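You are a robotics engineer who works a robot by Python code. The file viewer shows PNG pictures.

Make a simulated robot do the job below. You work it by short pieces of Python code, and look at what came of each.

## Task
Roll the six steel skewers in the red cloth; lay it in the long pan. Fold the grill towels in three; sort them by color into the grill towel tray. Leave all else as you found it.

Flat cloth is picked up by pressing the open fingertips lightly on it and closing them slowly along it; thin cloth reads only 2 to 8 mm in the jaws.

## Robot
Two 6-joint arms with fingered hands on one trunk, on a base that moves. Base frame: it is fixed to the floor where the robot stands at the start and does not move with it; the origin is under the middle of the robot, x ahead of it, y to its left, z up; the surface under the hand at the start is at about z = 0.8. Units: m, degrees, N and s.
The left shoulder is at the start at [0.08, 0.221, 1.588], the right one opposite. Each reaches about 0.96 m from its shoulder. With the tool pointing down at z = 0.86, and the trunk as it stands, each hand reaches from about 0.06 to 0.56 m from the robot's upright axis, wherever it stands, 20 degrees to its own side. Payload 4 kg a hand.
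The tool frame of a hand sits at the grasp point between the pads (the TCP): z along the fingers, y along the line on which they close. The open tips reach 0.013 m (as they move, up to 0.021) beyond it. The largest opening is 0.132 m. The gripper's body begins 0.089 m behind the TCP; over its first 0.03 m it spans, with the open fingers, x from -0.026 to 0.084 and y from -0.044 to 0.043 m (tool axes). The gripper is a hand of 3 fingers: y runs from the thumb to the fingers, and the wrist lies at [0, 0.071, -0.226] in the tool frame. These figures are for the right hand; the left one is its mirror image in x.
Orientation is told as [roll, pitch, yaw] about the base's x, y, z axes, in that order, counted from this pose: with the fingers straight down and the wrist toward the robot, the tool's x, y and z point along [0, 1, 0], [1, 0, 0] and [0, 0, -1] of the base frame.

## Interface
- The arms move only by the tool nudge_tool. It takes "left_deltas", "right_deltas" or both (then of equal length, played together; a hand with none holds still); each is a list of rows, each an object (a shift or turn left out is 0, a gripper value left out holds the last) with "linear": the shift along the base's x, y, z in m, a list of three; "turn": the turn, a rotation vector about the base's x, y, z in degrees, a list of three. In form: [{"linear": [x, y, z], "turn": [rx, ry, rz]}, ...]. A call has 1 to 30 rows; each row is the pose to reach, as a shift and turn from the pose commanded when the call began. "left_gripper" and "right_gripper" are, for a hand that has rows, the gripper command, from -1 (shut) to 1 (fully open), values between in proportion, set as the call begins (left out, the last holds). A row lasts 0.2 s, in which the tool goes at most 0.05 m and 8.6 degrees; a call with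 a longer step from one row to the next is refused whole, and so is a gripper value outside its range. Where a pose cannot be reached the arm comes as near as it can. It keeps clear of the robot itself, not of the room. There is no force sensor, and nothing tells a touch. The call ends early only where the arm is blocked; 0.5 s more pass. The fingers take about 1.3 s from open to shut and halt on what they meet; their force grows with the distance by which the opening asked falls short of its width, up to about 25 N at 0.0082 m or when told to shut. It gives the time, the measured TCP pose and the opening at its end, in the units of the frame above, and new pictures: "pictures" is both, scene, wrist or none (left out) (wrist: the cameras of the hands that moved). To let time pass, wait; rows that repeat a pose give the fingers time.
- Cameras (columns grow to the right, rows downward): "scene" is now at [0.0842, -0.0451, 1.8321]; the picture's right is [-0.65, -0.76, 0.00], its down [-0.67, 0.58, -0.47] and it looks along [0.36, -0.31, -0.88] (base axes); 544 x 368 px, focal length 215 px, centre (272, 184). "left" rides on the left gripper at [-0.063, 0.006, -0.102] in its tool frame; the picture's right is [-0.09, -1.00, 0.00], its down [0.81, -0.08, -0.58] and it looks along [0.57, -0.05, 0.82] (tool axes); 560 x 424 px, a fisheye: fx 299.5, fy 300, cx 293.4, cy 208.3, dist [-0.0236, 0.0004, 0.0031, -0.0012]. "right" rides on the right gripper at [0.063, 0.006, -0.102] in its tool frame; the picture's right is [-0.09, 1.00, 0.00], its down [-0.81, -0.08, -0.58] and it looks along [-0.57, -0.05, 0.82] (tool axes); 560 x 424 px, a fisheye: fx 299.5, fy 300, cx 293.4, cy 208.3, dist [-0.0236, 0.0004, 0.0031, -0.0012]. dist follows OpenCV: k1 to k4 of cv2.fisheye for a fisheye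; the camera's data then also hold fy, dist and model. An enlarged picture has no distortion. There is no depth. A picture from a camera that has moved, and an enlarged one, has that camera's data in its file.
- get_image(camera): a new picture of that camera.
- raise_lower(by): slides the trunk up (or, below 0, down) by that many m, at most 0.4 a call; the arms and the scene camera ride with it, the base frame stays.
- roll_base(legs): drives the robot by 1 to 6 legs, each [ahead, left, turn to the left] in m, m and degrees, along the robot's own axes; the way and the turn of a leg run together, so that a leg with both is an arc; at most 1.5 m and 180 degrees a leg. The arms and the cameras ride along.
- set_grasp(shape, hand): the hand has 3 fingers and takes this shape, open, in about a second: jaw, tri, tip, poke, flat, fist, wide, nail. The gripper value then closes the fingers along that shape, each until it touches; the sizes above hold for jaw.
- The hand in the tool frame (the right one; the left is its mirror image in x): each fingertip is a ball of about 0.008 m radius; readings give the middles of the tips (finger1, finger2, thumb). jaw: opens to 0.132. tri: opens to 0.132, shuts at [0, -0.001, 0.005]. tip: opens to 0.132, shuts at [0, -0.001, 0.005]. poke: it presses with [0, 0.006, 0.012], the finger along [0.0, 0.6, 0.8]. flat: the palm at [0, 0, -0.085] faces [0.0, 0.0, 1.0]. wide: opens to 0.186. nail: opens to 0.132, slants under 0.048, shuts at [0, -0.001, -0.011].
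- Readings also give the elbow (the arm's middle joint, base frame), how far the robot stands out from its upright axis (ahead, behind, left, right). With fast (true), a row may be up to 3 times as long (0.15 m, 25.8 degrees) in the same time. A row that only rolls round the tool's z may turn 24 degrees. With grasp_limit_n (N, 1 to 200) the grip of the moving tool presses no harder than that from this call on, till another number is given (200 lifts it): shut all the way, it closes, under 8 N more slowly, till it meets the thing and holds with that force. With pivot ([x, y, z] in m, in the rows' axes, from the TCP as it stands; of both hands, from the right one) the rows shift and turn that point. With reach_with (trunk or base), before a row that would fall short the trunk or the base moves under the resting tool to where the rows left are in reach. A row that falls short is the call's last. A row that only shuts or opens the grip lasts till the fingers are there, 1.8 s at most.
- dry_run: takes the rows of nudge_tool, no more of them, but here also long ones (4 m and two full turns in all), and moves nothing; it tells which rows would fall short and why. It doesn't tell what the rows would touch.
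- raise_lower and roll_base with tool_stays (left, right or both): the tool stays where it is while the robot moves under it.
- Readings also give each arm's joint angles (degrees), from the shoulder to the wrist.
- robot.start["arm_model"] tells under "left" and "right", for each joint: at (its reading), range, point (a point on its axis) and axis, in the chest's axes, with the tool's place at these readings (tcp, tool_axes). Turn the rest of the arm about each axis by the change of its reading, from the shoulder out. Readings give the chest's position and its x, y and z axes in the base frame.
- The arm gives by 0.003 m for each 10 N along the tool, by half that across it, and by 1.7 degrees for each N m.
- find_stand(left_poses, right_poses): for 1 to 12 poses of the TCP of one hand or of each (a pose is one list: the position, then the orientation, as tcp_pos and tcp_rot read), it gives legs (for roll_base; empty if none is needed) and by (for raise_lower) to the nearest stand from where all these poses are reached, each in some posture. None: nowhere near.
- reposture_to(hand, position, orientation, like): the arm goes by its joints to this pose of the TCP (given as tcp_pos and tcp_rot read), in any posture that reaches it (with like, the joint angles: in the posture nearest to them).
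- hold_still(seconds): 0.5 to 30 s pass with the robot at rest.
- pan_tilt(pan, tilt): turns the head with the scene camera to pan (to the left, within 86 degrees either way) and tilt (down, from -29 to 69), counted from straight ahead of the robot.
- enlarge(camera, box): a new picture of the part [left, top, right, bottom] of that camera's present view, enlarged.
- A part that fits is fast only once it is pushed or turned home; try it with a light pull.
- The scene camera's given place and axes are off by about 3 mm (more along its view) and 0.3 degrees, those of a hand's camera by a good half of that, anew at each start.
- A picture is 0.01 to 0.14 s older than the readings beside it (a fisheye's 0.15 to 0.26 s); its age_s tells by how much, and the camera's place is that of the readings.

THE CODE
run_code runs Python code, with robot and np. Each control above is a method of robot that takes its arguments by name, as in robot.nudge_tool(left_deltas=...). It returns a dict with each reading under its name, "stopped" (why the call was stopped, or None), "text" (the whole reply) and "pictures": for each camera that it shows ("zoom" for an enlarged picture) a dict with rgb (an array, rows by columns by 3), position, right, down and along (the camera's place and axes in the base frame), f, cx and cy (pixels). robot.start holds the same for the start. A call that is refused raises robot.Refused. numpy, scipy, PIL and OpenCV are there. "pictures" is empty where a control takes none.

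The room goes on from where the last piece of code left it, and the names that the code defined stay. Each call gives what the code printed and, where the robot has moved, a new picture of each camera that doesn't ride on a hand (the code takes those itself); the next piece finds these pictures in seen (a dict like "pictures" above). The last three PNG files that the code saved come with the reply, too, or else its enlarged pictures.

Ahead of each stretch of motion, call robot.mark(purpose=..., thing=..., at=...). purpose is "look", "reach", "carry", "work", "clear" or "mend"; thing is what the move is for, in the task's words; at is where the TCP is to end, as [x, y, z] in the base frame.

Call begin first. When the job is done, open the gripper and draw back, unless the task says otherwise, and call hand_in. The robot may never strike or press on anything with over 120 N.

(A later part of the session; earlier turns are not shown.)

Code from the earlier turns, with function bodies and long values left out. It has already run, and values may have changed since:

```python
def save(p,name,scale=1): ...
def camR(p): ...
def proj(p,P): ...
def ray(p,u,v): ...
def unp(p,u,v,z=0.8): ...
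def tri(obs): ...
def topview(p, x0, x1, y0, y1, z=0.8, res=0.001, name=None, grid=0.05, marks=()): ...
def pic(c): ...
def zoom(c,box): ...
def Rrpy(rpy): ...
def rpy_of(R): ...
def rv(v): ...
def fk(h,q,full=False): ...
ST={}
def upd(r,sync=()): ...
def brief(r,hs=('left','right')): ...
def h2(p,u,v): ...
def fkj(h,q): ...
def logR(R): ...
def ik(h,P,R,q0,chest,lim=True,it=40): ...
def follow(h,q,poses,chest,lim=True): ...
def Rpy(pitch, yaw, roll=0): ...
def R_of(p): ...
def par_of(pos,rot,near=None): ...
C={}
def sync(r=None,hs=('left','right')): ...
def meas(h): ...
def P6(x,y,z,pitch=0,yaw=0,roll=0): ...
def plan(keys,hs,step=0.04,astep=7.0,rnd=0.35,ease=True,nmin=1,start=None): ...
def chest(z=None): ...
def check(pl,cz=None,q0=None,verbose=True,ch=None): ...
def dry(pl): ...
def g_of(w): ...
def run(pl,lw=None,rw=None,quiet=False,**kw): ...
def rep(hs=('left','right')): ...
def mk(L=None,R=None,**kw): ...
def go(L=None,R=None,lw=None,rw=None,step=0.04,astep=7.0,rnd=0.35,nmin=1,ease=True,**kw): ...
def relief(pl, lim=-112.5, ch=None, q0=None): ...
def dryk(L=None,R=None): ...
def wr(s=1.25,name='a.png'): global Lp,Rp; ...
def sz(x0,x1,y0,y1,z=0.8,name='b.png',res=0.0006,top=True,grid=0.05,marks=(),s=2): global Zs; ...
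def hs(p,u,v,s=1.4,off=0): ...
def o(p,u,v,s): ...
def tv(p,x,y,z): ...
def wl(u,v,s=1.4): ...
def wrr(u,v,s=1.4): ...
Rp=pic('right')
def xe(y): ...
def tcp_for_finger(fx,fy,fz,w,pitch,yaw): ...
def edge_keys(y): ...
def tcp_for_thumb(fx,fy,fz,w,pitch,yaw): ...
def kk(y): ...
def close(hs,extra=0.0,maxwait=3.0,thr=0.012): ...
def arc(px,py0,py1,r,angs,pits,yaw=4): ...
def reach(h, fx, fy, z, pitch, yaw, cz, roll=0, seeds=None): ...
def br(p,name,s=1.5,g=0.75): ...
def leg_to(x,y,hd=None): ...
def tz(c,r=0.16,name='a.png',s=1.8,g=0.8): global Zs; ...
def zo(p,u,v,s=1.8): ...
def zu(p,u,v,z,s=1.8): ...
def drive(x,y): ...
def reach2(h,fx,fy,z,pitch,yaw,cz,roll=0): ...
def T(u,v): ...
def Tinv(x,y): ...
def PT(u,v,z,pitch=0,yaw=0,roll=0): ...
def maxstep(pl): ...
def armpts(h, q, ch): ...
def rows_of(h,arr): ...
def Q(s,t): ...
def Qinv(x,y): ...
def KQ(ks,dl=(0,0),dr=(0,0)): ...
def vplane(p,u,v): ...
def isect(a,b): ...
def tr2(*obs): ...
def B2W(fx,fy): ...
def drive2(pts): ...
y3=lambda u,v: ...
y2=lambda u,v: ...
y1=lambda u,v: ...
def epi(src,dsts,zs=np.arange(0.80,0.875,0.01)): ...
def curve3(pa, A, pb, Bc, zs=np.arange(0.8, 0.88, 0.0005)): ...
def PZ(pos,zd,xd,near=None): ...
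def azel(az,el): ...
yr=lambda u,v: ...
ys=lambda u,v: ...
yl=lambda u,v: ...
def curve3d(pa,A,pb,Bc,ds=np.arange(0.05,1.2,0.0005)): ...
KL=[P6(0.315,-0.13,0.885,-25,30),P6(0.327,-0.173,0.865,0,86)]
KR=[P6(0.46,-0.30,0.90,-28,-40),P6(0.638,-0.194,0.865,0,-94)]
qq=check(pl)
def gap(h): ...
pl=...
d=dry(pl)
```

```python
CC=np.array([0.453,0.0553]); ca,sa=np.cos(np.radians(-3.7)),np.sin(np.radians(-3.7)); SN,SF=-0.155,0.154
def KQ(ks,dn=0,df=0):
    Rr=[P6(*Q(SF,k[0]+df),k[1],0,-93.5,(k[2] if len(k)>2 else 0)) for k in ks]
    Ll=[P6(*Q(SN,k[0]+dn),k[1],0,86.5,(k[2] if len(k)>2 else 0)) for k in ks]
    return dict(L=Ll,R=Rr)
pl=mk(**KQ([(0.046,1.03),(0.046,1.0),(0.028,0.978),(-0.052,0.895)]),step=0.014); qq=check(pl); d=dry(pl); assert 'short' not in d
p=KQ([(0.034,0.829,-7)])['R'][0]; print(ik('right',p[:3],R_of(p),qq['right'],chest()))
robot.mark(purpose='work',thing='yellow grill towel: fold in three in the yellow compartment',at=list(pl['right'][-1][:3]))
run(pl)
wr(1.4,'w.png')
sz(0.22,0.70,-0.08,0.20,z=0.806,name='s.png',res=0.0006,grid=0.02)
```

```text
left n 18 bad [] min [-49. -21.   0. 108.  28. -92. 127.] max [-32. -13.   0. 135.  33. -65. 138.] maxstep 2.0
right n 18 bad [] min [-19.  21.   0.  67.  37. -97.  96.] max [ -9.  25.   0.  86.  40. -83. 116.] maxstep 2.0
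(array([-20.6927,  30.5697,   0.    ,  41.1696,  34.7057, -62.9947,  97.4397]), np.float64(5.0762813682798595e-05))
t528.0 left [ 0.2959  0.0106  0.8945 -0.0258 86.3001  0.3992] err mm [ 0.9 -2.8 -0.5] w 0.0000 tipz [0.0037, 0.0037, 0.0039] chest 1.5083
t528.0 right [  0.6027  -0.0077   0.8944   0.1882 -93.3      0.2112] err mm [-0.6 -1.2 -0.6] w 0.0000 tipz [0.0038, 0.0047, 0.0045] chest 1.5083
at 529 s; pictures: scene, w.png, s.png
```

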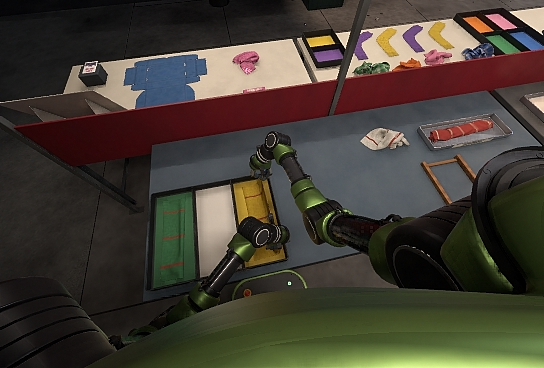

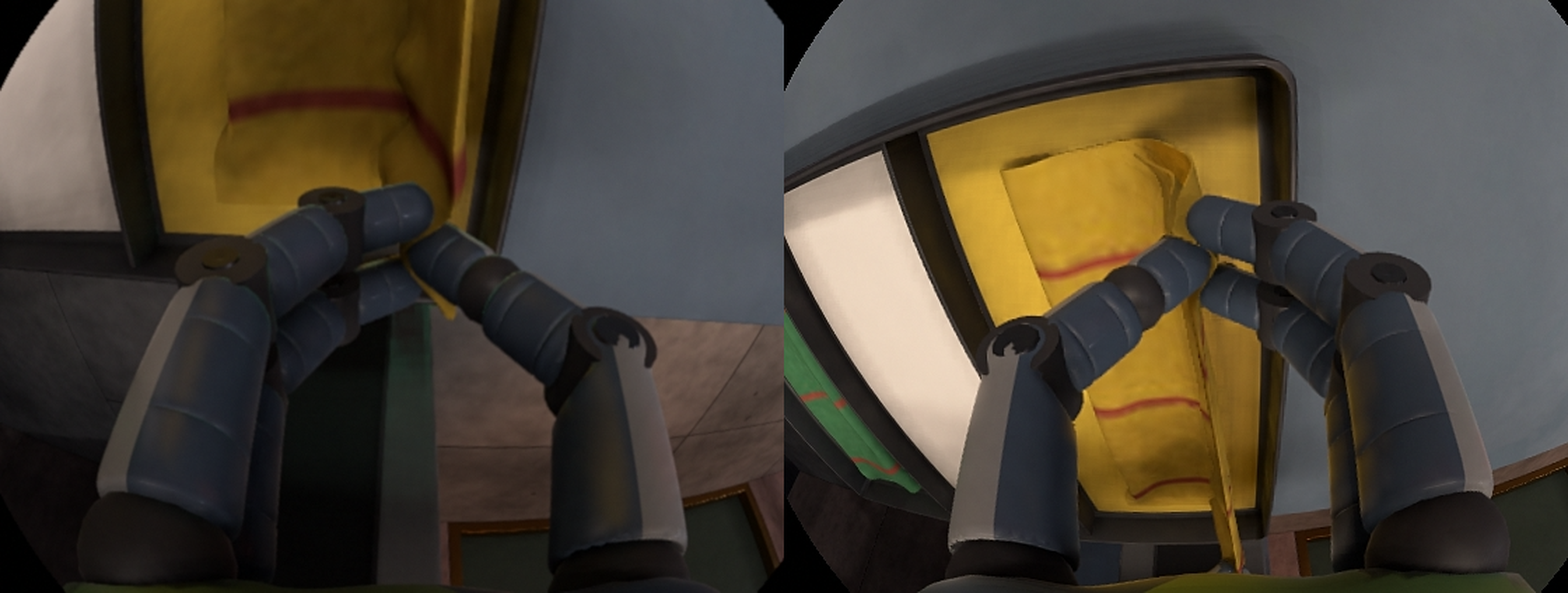

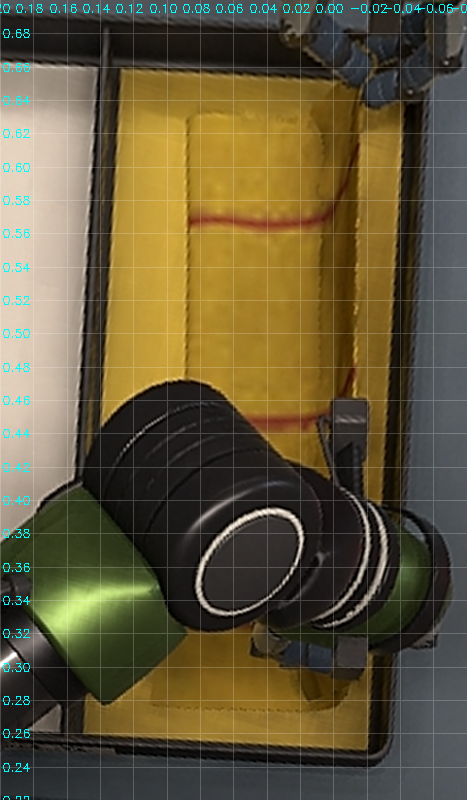

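```python
print('B edge',[Qinv(*unp(*o_,0.806)[:2]) for o_ in (wrr(1002,171),wrr(1038,275),wrr(1095,412),wl(229,108),wl(216,203))])
Zl=zoom('right',[140,70,320,200]); br(Zl,'c.png',1.4,0.6)
pl=mk(**KQ([(-0.008,0.872,-5),(0.026,0.842,-12)],dn=0.003),step=0.01); check(pl); d=dry(pl); assert 'short' not in d
run(pl)
wr(1.4,'w.png')
sz(0.22,0.70,-0.08,0.20,z=0.81,name='s.png',res=0.0006,grid=0.02)
```

```text
B edge [(np.float64(0.1669), np.float64(0.0441)), (np.float64(0.1028), np.float64(0.0409)), (np.float64(-0.0195), np.float64(0.0362)), (np.float64(-0.1269), np.float64(0.0383)), (np.float64(-0.1783), np.float64(0.05))]
left n 11 bad [] min [-47. -24.   0. 103.  30. -65.  96.] max [-25. -15.   0. 108.  53. -62. 131.] maxstep 4.0
right n 11 bad [] min [-22.  21.   0.  45.  28. -81.  96.] max [-10.  30.   0.  67.  39. -65. 103.] maxstep 4.0
t535.1 left [  0.3014   0.0906   0.8433  -0.2142  86.1797 -11.6405] err mm [ 1.2 -3.6  1.3] w 0.0000 tipz [0.0037, 0.0037, 0.0039] chest 1.5074
t535.1 right [  0.6081   0.0703   0.8416  -0.1484 -93.623  -11.7332] err mm [-0.3 -1.  -0.4] w 0.0000 tipz [0.0038, 0.0047, 0.0045] chest 1.5074
at 535 s; pictures: scene, c.png, w.png, s.png
```

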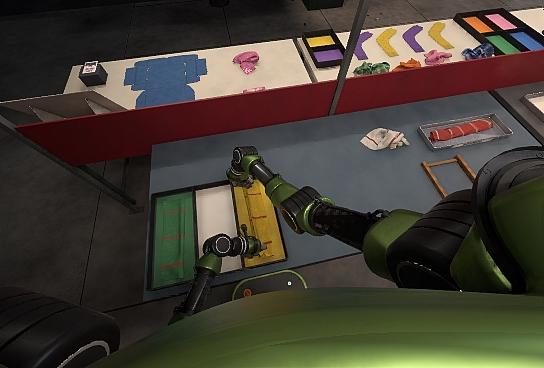

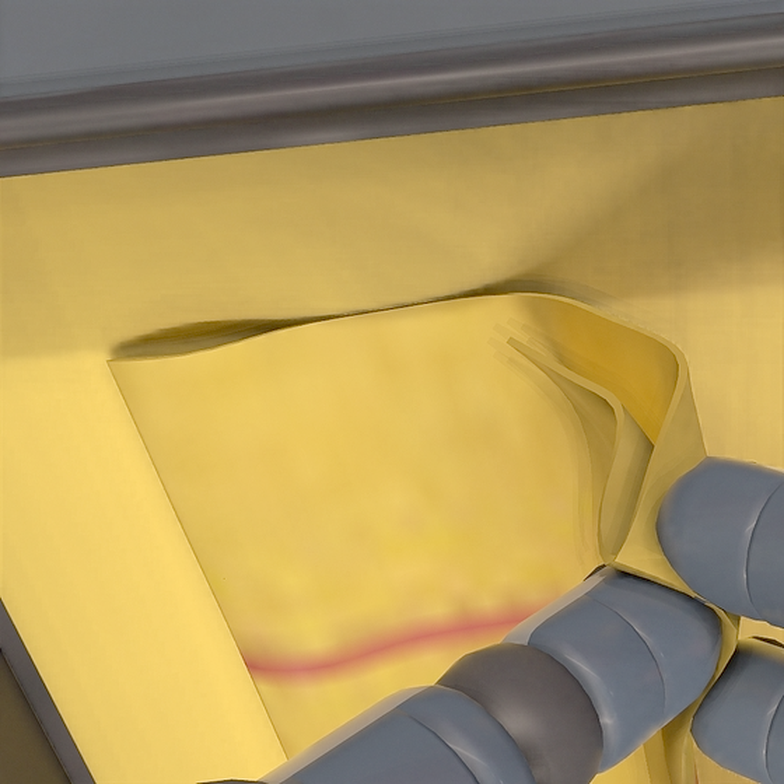

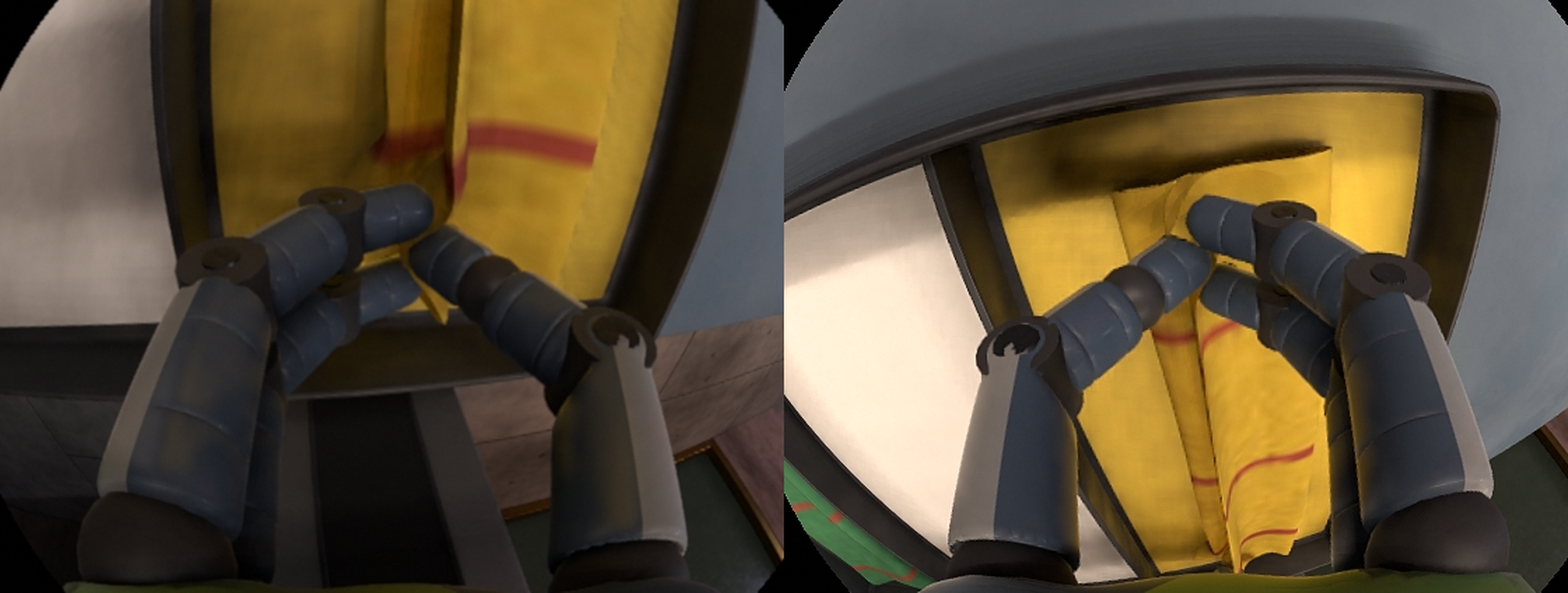

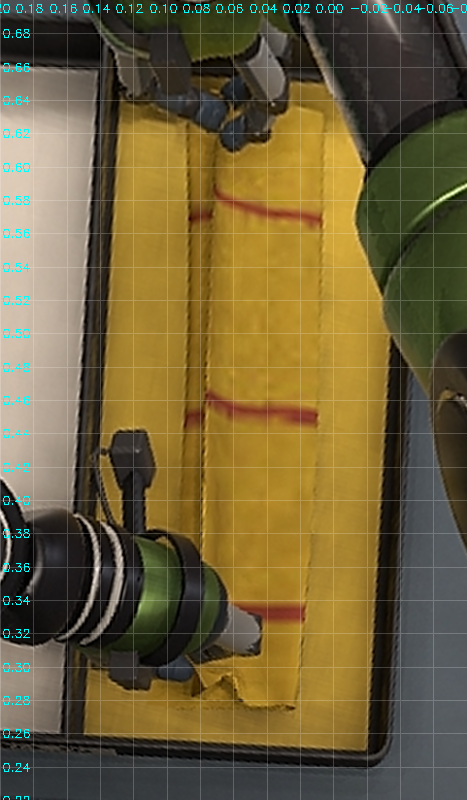

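```python
pl=mk(**KQ([(-0.012,0.872,-5),(-0.05,0.895,0)],dn=0.003),step=0.014)
pl2=None
robot.mark(purpose='mend',thing='yellow grill towel: even the thirds',at=list(Q(SF,0.018))+[0.834])
run(pl,quiet=True)
pl=mk(**KQ([(-0.058,0.887,0),(-0.024,0.860,-4),(0.016,0.834,-9)],dn=0.003),step=0.009,rnd=0.2); d=dry(pl); assert 'short' not in d
run(pl)
wr(1.4,'w.png')
sz(0.22,0.70,-0.08,0.20,z=0.81,name='s.png',res=0.0006,grid=0.02)
```

```text
t541.2 left [ 0.2986  0.0821  0.8346 -0.036  86.4444 -9.0197] err mm [-0.9 -2.2  0.6] w 0.0000 tipz [0.0037, 0.0037, 0.0039] chest 1.5083
t541.2 right [  0.6076   0.06     0.8339  -0.1576 -93.4578  -8.9259] err mm [-0.1 -1.3 -0.1] w 0.0000 tipz [0.0038, 0.0047, 0.0045] chest 1.5083
at 542 s; pictures: scene, w.png, s.png
```

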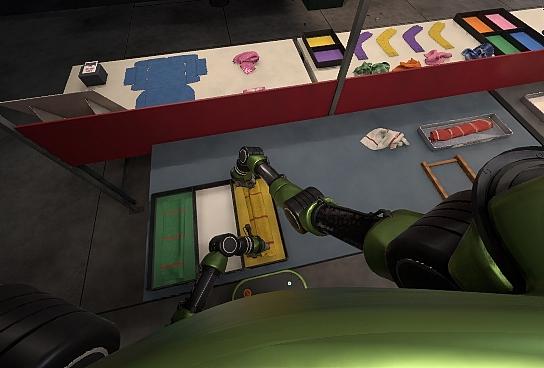

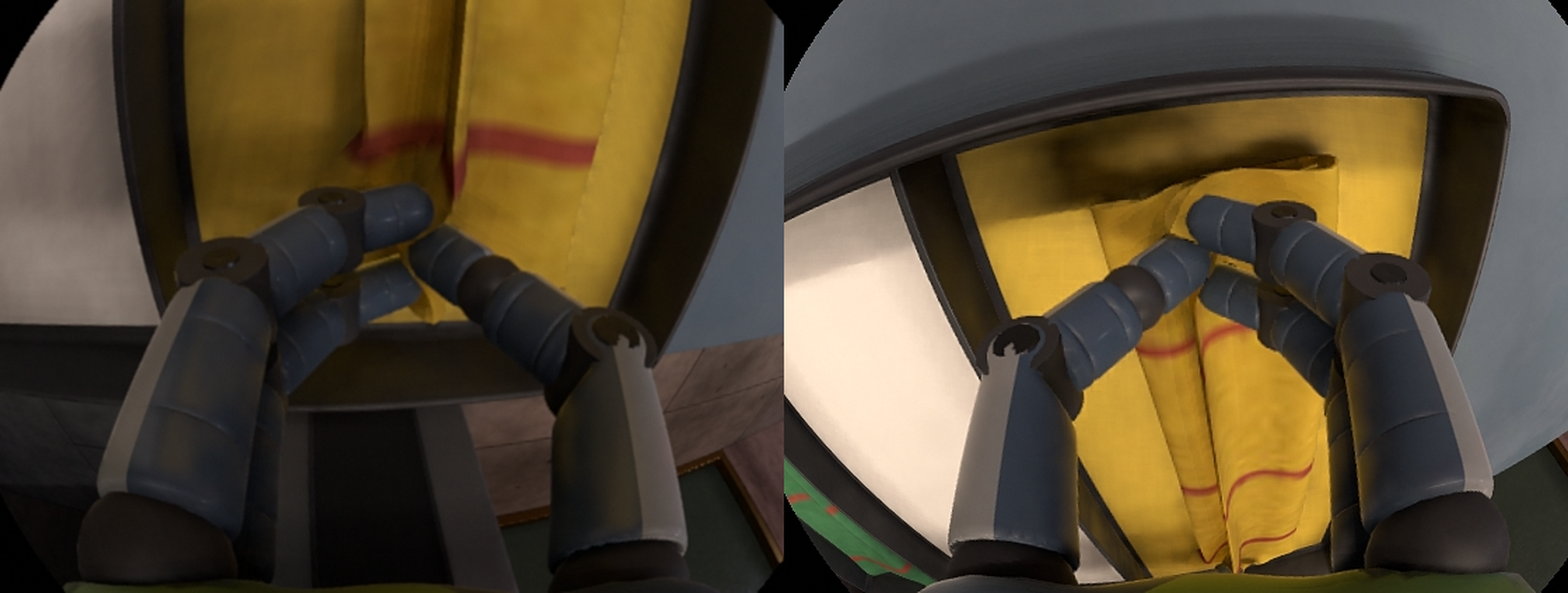

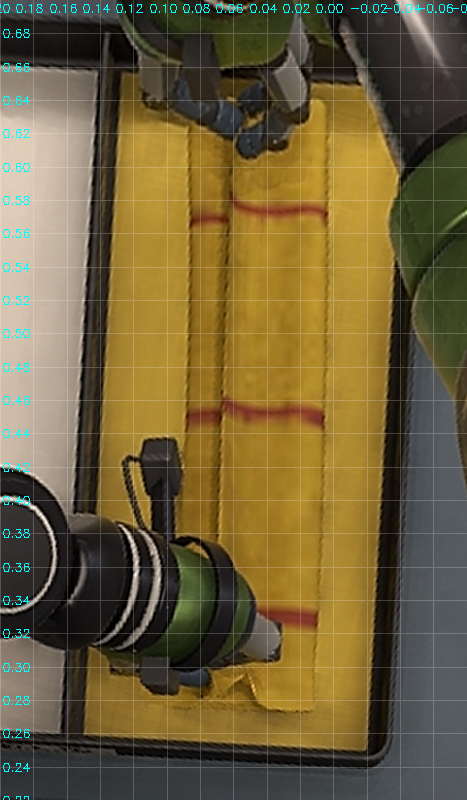

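```python
Zr=zoom('right',[265,305,395,415]); br(Zr,'a.png',1.6,0.7)
Zs=sz(0.42,0.48,-0.01,0.10,z=0.815,name='b.png',top=False)
Zr2=zoom('right',[205,95,405,195]); br(Zr2,'c.png',1.8,0.6)
```

```text
at 546 s; pictures: a.png, b.png, c.png
```

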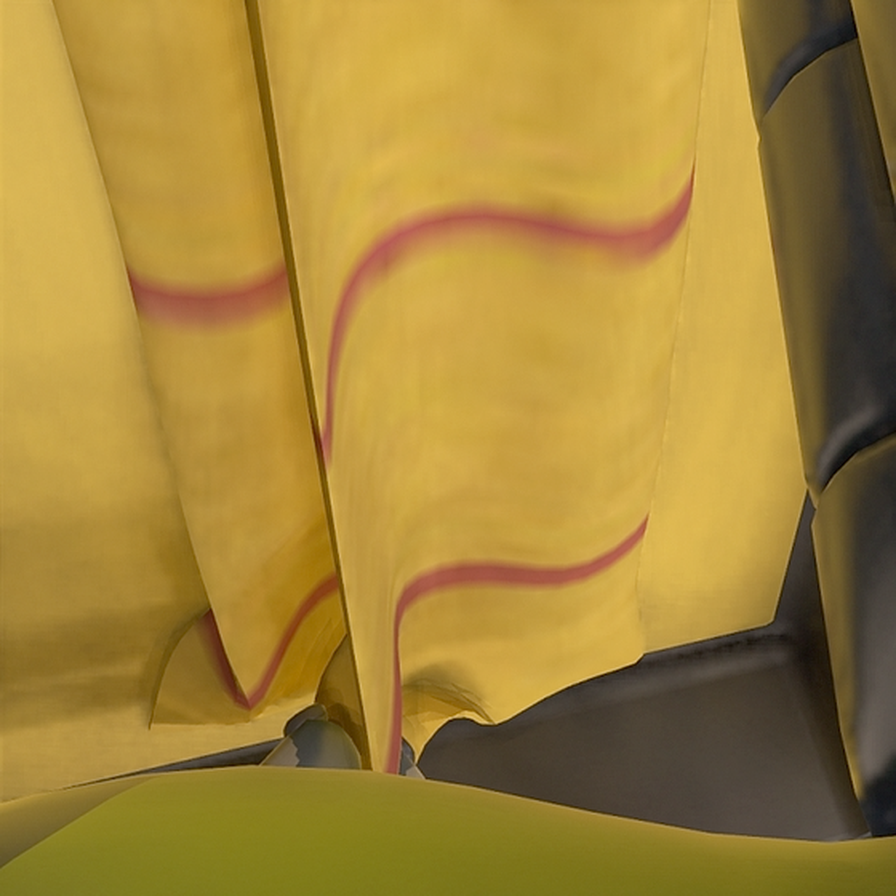

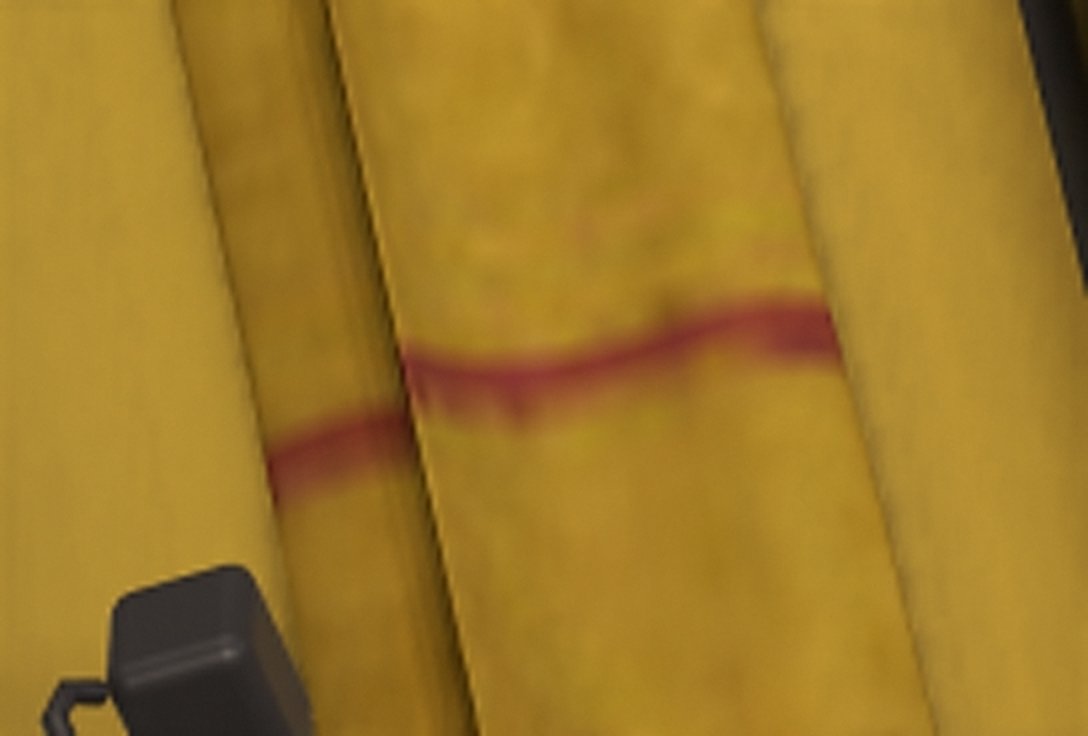

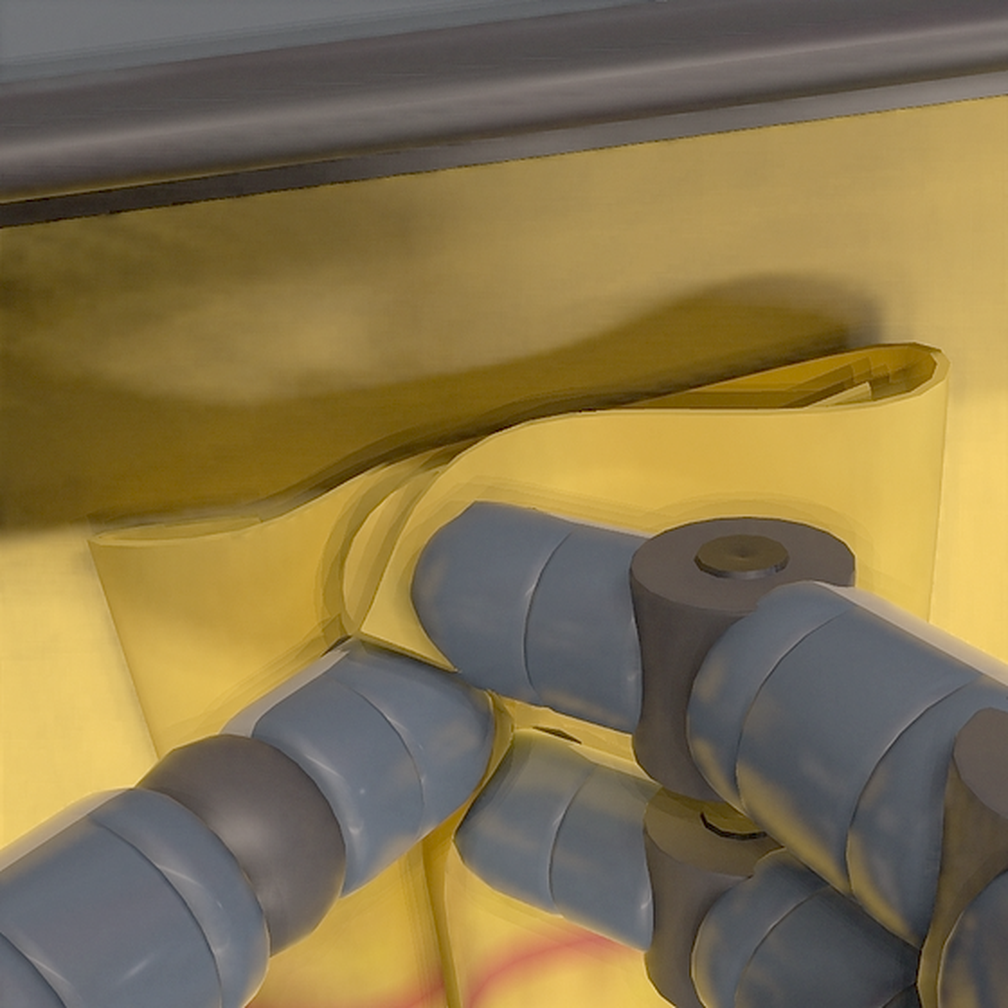

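```python
pl=mk(**KQ([(0.01,0.90,0),(0.04,0.98,0),(0.07,1.012,0)],dn=0.002),step=0.022); d=dry(pl); assert 'short' not in d
robot.mark(purpose='mend',thing='yellow grill towel: free the tucked hem',at=list(Q(SF,0.07))+[1.012])
run(pl)
wr(1.4,'w.png')
Zr2=zoom('right',[230,50,350,170]); br(Zr2,'c.png',1.4,0.7)
sz(0.25,0.66,0.04,0.2,z=0.88,name='s.png',top=False)
```

```text
t550.6 left [ 0.3022  0.1364  1.0122 -0.2118 86.5     0.1874] err mm [-0.8 -0.8  0.2] w 0.0000 tipz [0.0037, 0.0037, 0.0039] chest 1.5083
t550.6 right [  0.6117   0.1151   1.011   -0.0872 -93.6     -0.2059] err mm [ 0.5 -0.1 -1. ] w 0.0000 tipz [0.0038, 0.0047, 0.0045] chest 1.5083
at 552 s; pictures: scene, w.png, c.png, s.png
```

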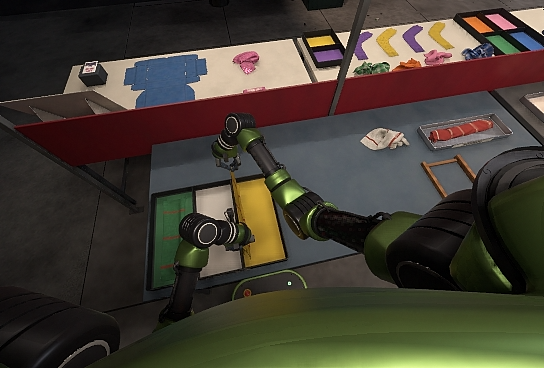

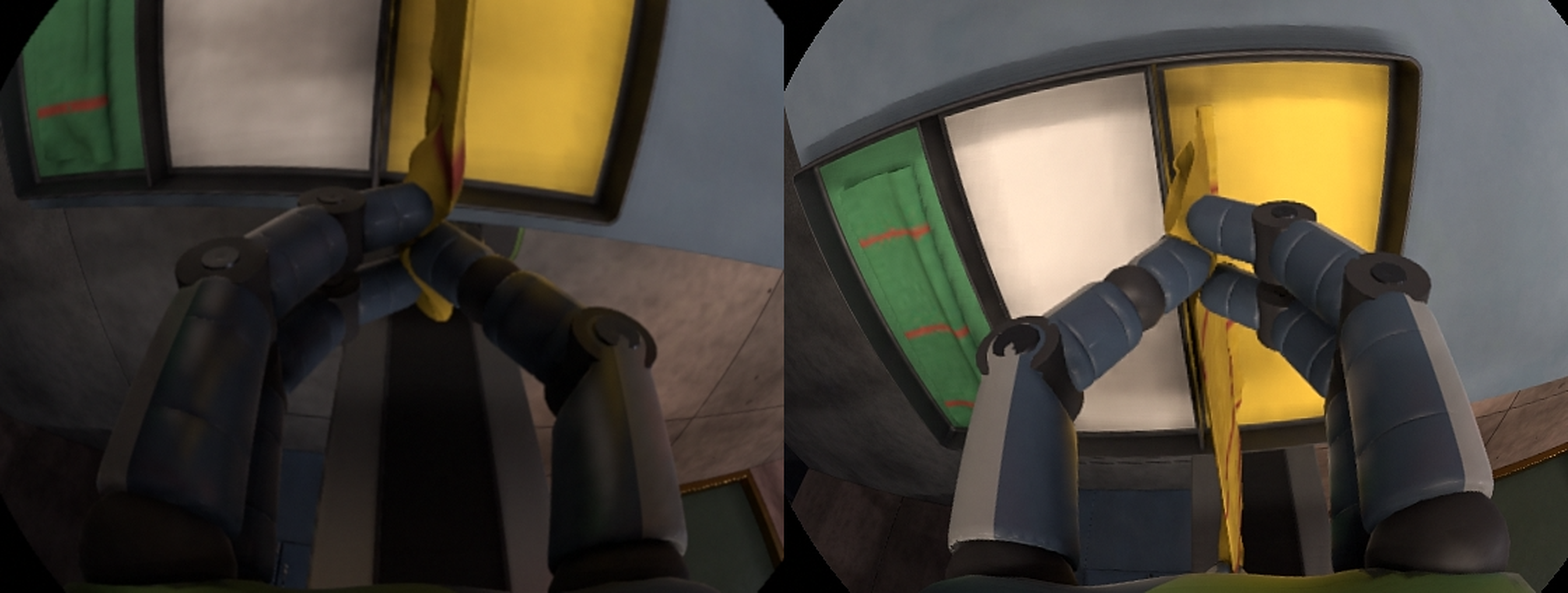

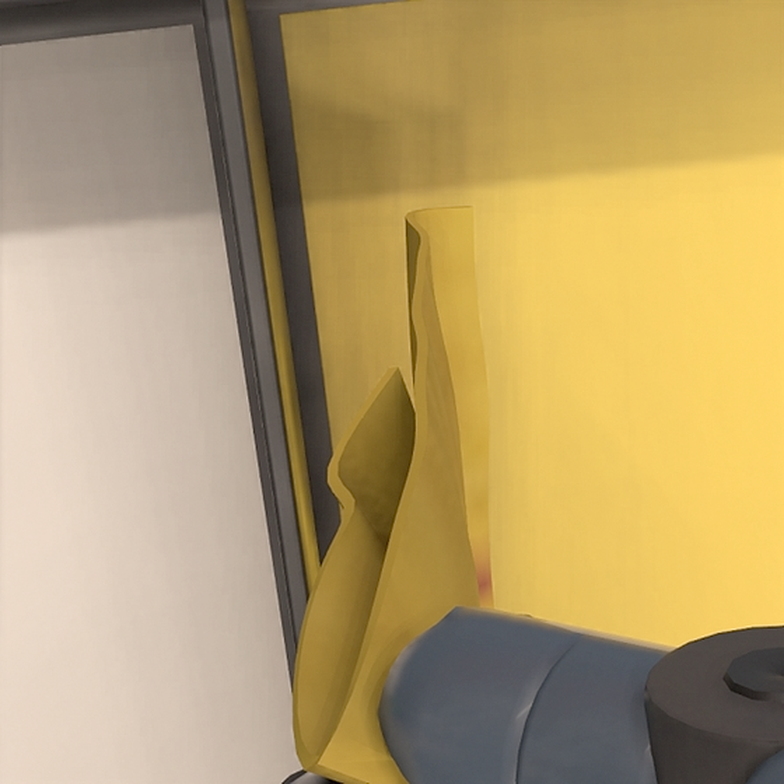

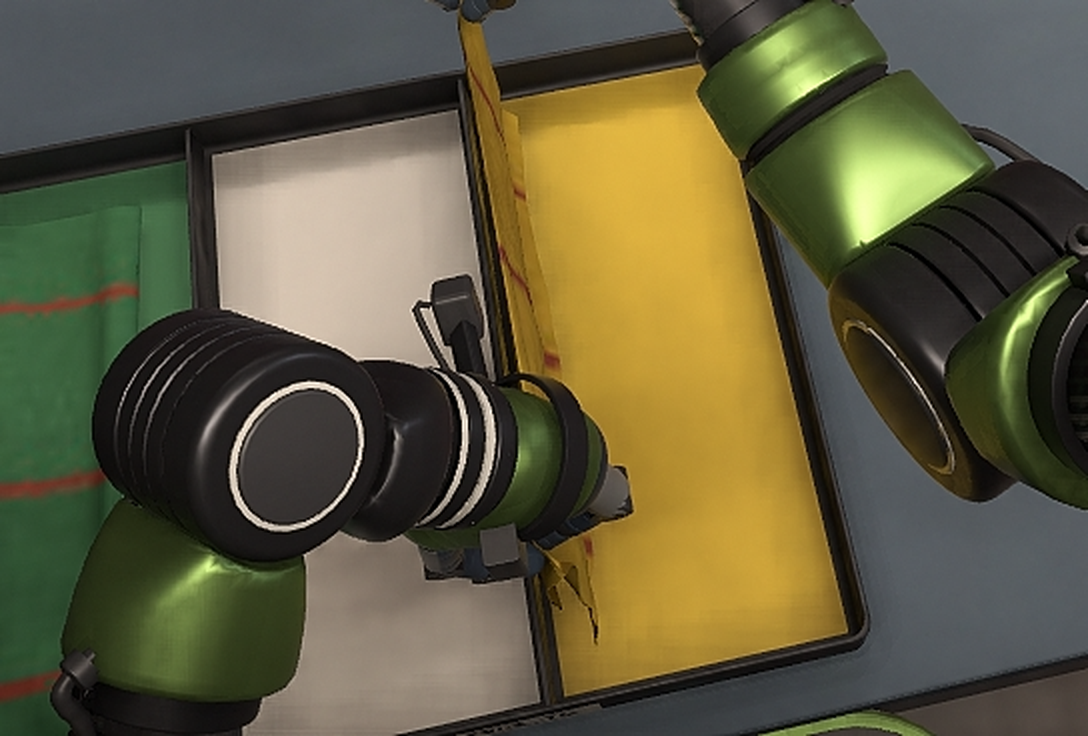

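```python
pl=mk(**KQ([(0.085,1.035,0),(0.128,1.03,0),(0.125,0.985,0),(0.06,0.958,0),(0.0,0.912,0),(-0.05,0.886,0),(-0.075,0.888,0)],dn=0.001),step=0.016); check(pl); d=dry(pl); assert 'short' not in d
print(len(pl['left']))
robot.mark(purpose='mend',thing='yellow grill towel: free the tucked hem',at=list(Q(SF,-0.075))+[0.888])
run(pl)
wr(1.4,'w.png')
Zr2=zoom('right',[90,60,310,260]); br(Zr2,'c.png',1.6,0.6)
sz(0.22,0.70,-0.08,0.20,z=0.806,name='s.png',res=0.0006,grid=0.02)
```

```text
left n 22 bad [] min [ -51.  -28.    0.  104.   27. -100.  109.] max [-11. -12.   0. 139.  40. -63. 135.] maxstep 4.0
right n 22 bad [] min [-27.  20.   0.  66.  35. -88.  93.] max [ -6.  30.   0.  79.  40. -79. 120.] maxstep 3.0
22
t557.5 left [ 0.2931 -0.0118  0.8882 -0.1242 86.5001  0.3931] err mm [-0.4 -3.3  0.2] w 0.0000 tipz [0.0037, 0.0037, 0.0039] chest 1.5081
t557.5 right [  0.6025  -0.0324   0.8887   0.     -93.5     -0.    ] err mm [ 0.7 -2.9  0.7] w 0.0000 tipz [0.0038, 0.0047, 0.0045] chest 1.5081
at 558 s; pictures: scene, w.png, c.png, s.png
```

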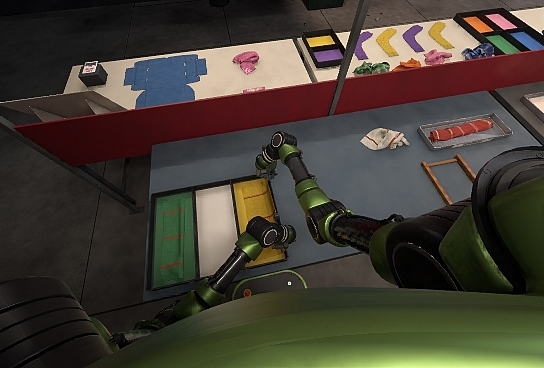

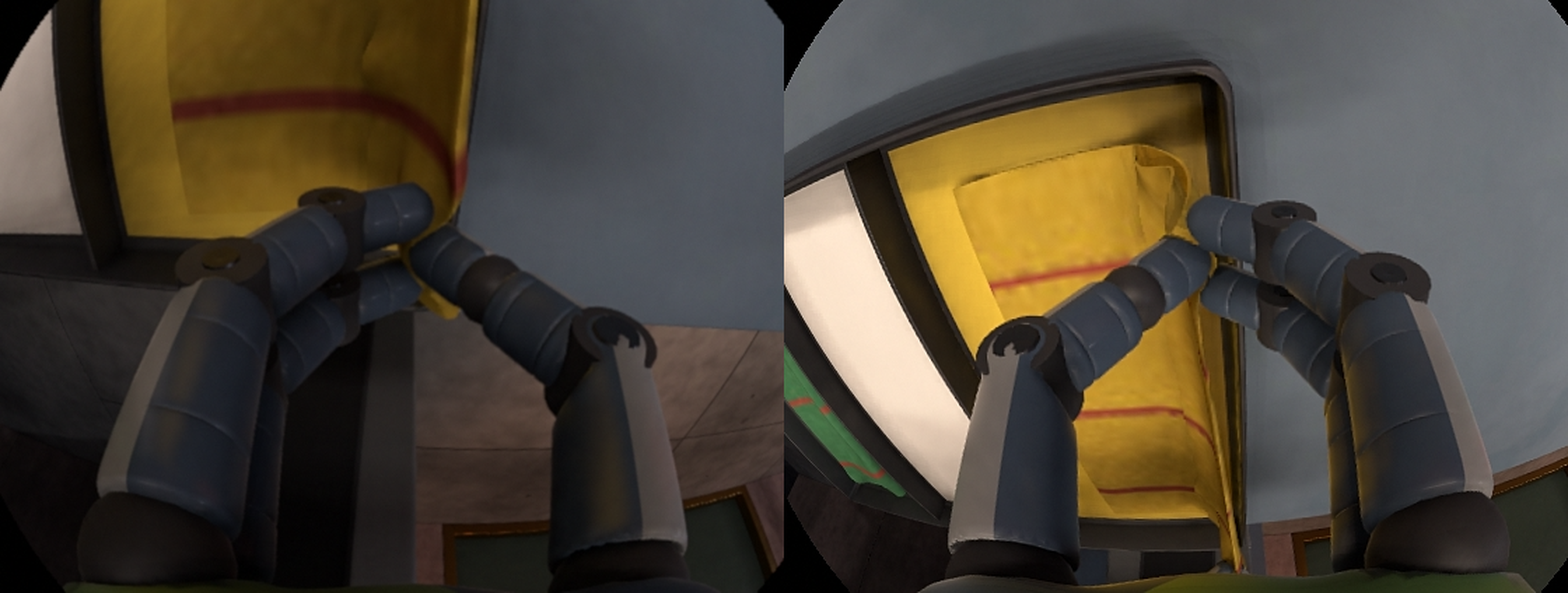

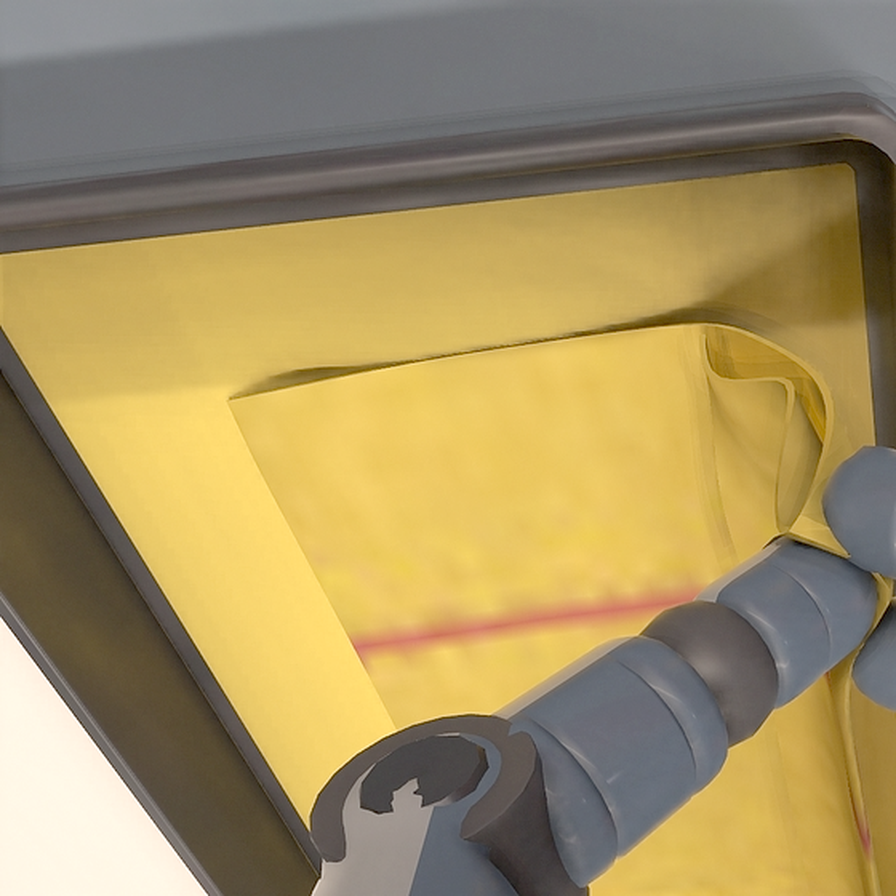

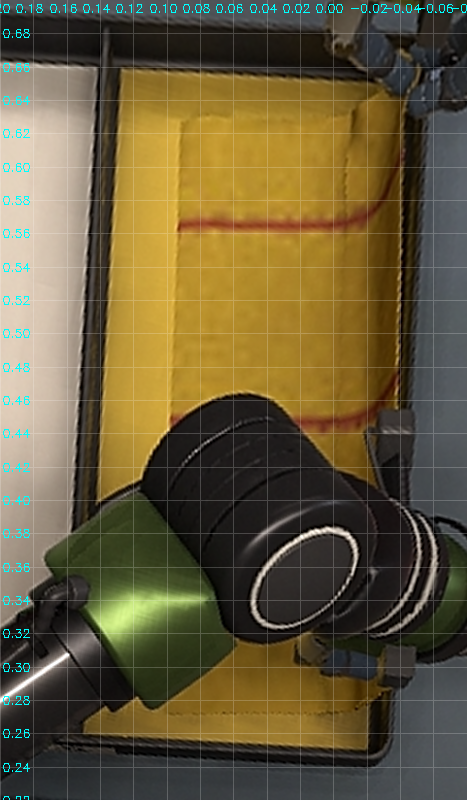

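```python
print('B edge',[Qinv(*unp(*o_,0.806)[:2]) for o_ in (wrr(954,188),wrr(990,288),wl(171,112),wl(188,213))])
pl=mk(**KQ([(-0.053,0.901,0),(-0.016,0.869,-4),(0.023,0.836,-9)],dn=0.004,df=0.002),step=0.01,rnd=0.25); d=dry(pl); assert 'short' not in d
robot.mark(purpose='work',thing='yellow grill towel: fold in three',at=list(Q(SF,0.023))+[0.836])
run(pl)
wr(1.4,'w.png')
Zr2=zoom('right',[205,95,405,195]); br(Zr2,'c.png',1.6,0.6)
sz(0.22,0.70,-0.08,0.20,z=0.81,name='s.png',res=0.0006,grid=0.02)
```

```text
B edge [(np.float64(0.1675), np.float64(0.0474)), (np.float64(0.1042), np.float64(0.0471)), (np.float64(-0.1276), np.float64(0.0456)), (np.float64(-0.1833), np.float64(0.0419))]
t561.1 left [ 0.2993  0.0892  0.8339  0.03   86.5403 -8.7142] err mm [-0.8 -3.  -2.1] w 0.0000 tipz [0.0037, 0.0037, 0.0039] chest 1.5082
t561.1 right [  0.6077   0.0697   0.8364  -0.0638 -93.4588  -8.82  ] err mm [-0.6 -0.6  0.4] w 0.0000 tipz [0.0038, 0.0047, 0.0045] chest 1.5082
at 562 s; pictures: scene, w.png, c.png, s.png
```

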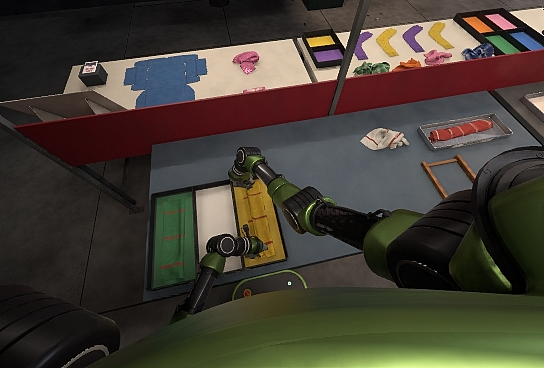

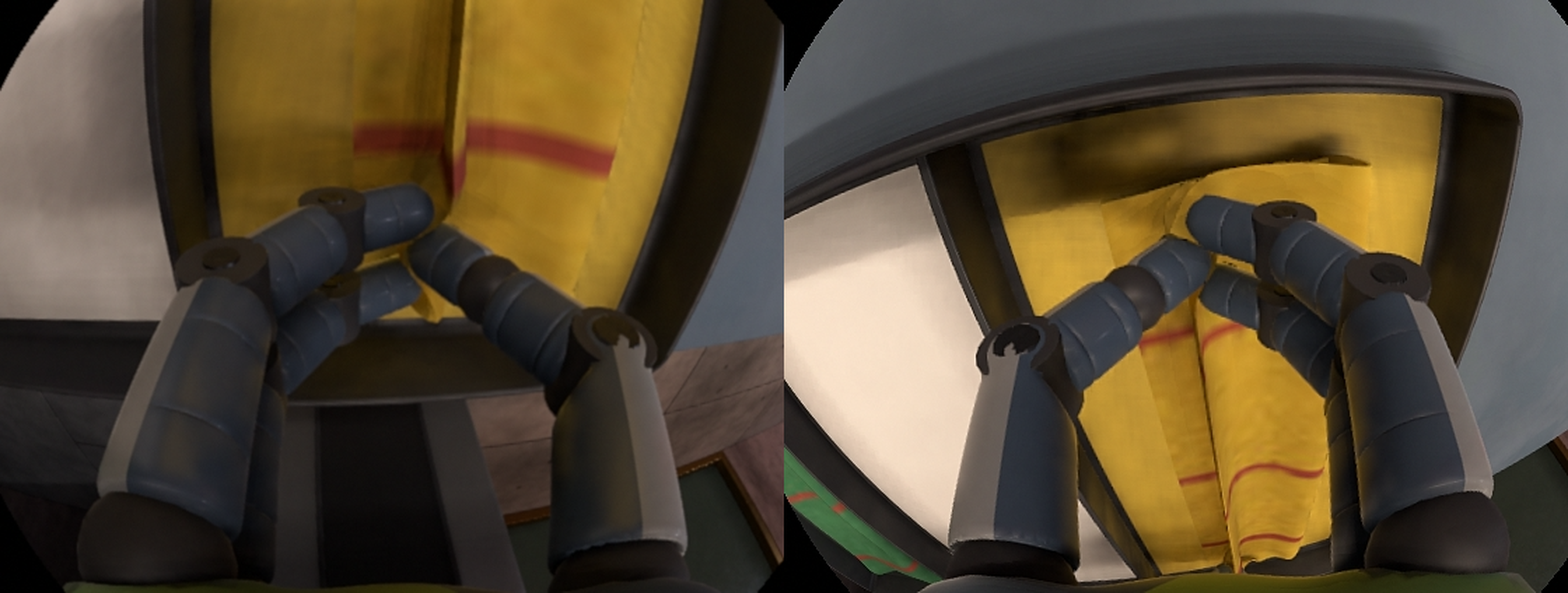

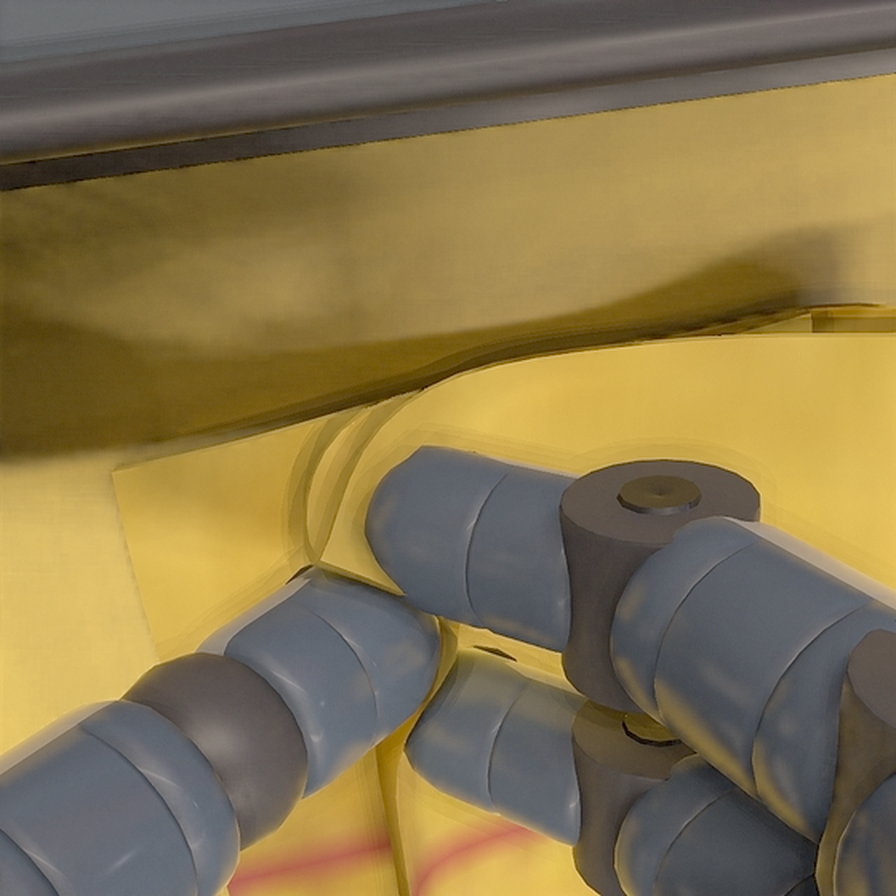

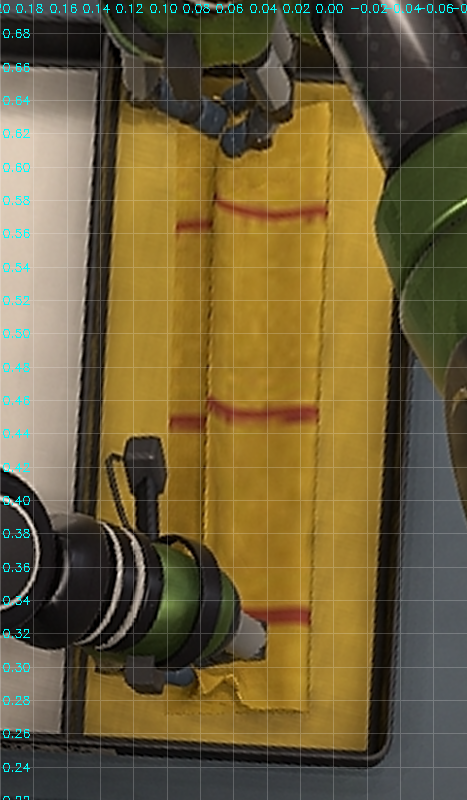

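```python
go(**KQ([(0.033,0.825,-7)],dn=0.004,df=0.001),step=0.008)
robot.mark(purpose='clear',thing='yellow grill towel',at=list(Q(SF,0.045))+[0.89])
go(L=[C['left']],R=[C['right']],lw=0.024,rw=0.024)
wr(1.4,'w0.png')
go(**KQ([(0.046,0.829,3),(0.05,0.845,0),(0.045,0.89,0)],dn=0.003),step=0.01)
wr(1.4,'w.png')
sz(0.22,0.70,-0.08,0.20,z=0.81,name='s.png',res=0.0006,grid=0.02)
```

```text
t563.2 left [ 0.3006  0.0991  0.8246 -0.0968 86.6239 -6.8176] err mm [-0.1 -3.1 -0.4] w 0.0000 tipz [0.0037, 0.0037, 0.0039] chest 1.5082
t563.2 right [  0.6096   0.0782   0.8255  -0.0606 -93.5731  -7.0175] err mm [ 0.7 -1.1  0.5] w 0.0000 tipz [0.0038, 0.0047, 0.0045] chest 1.5082
t564.3 left [ 0.3003  0.1009  0.8235 -0.0029 86.6232 -6.7119] err mm [-0.4 -1.3 -1.5] w 0.0246 tipz [0.0051, 0.0045, 0.0042] chest 1.5082
t564.3 right [  0.61     0.0792   0.8254  -0.1604 -93.5731  -7.0237] err mm [ 1.1 -0.1  0.4] w 0.0251 tipz [0.0056, 0.0055, 0.0039] chest 1.5082
t566.6 left [ 0.3003  0.1096  0.8895 -0.0115 86.7     0.1997] err mm [-1.1 -3.6 -0.5] w 0.0247 tipz [0.0053, 0.0045, 0.0042] chest 1.5082
t566.6 right [  0.6118   0.0878   0.89    -0.0126 -93.6      0.1996] err mm [ 2.2 -2.5  0. ] w 0.0246 tipz [0.0056, 0.0055, 0.0039] chest 1.5082
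at 567 s; pictures: scene, w0.png, w.png, s.png
```

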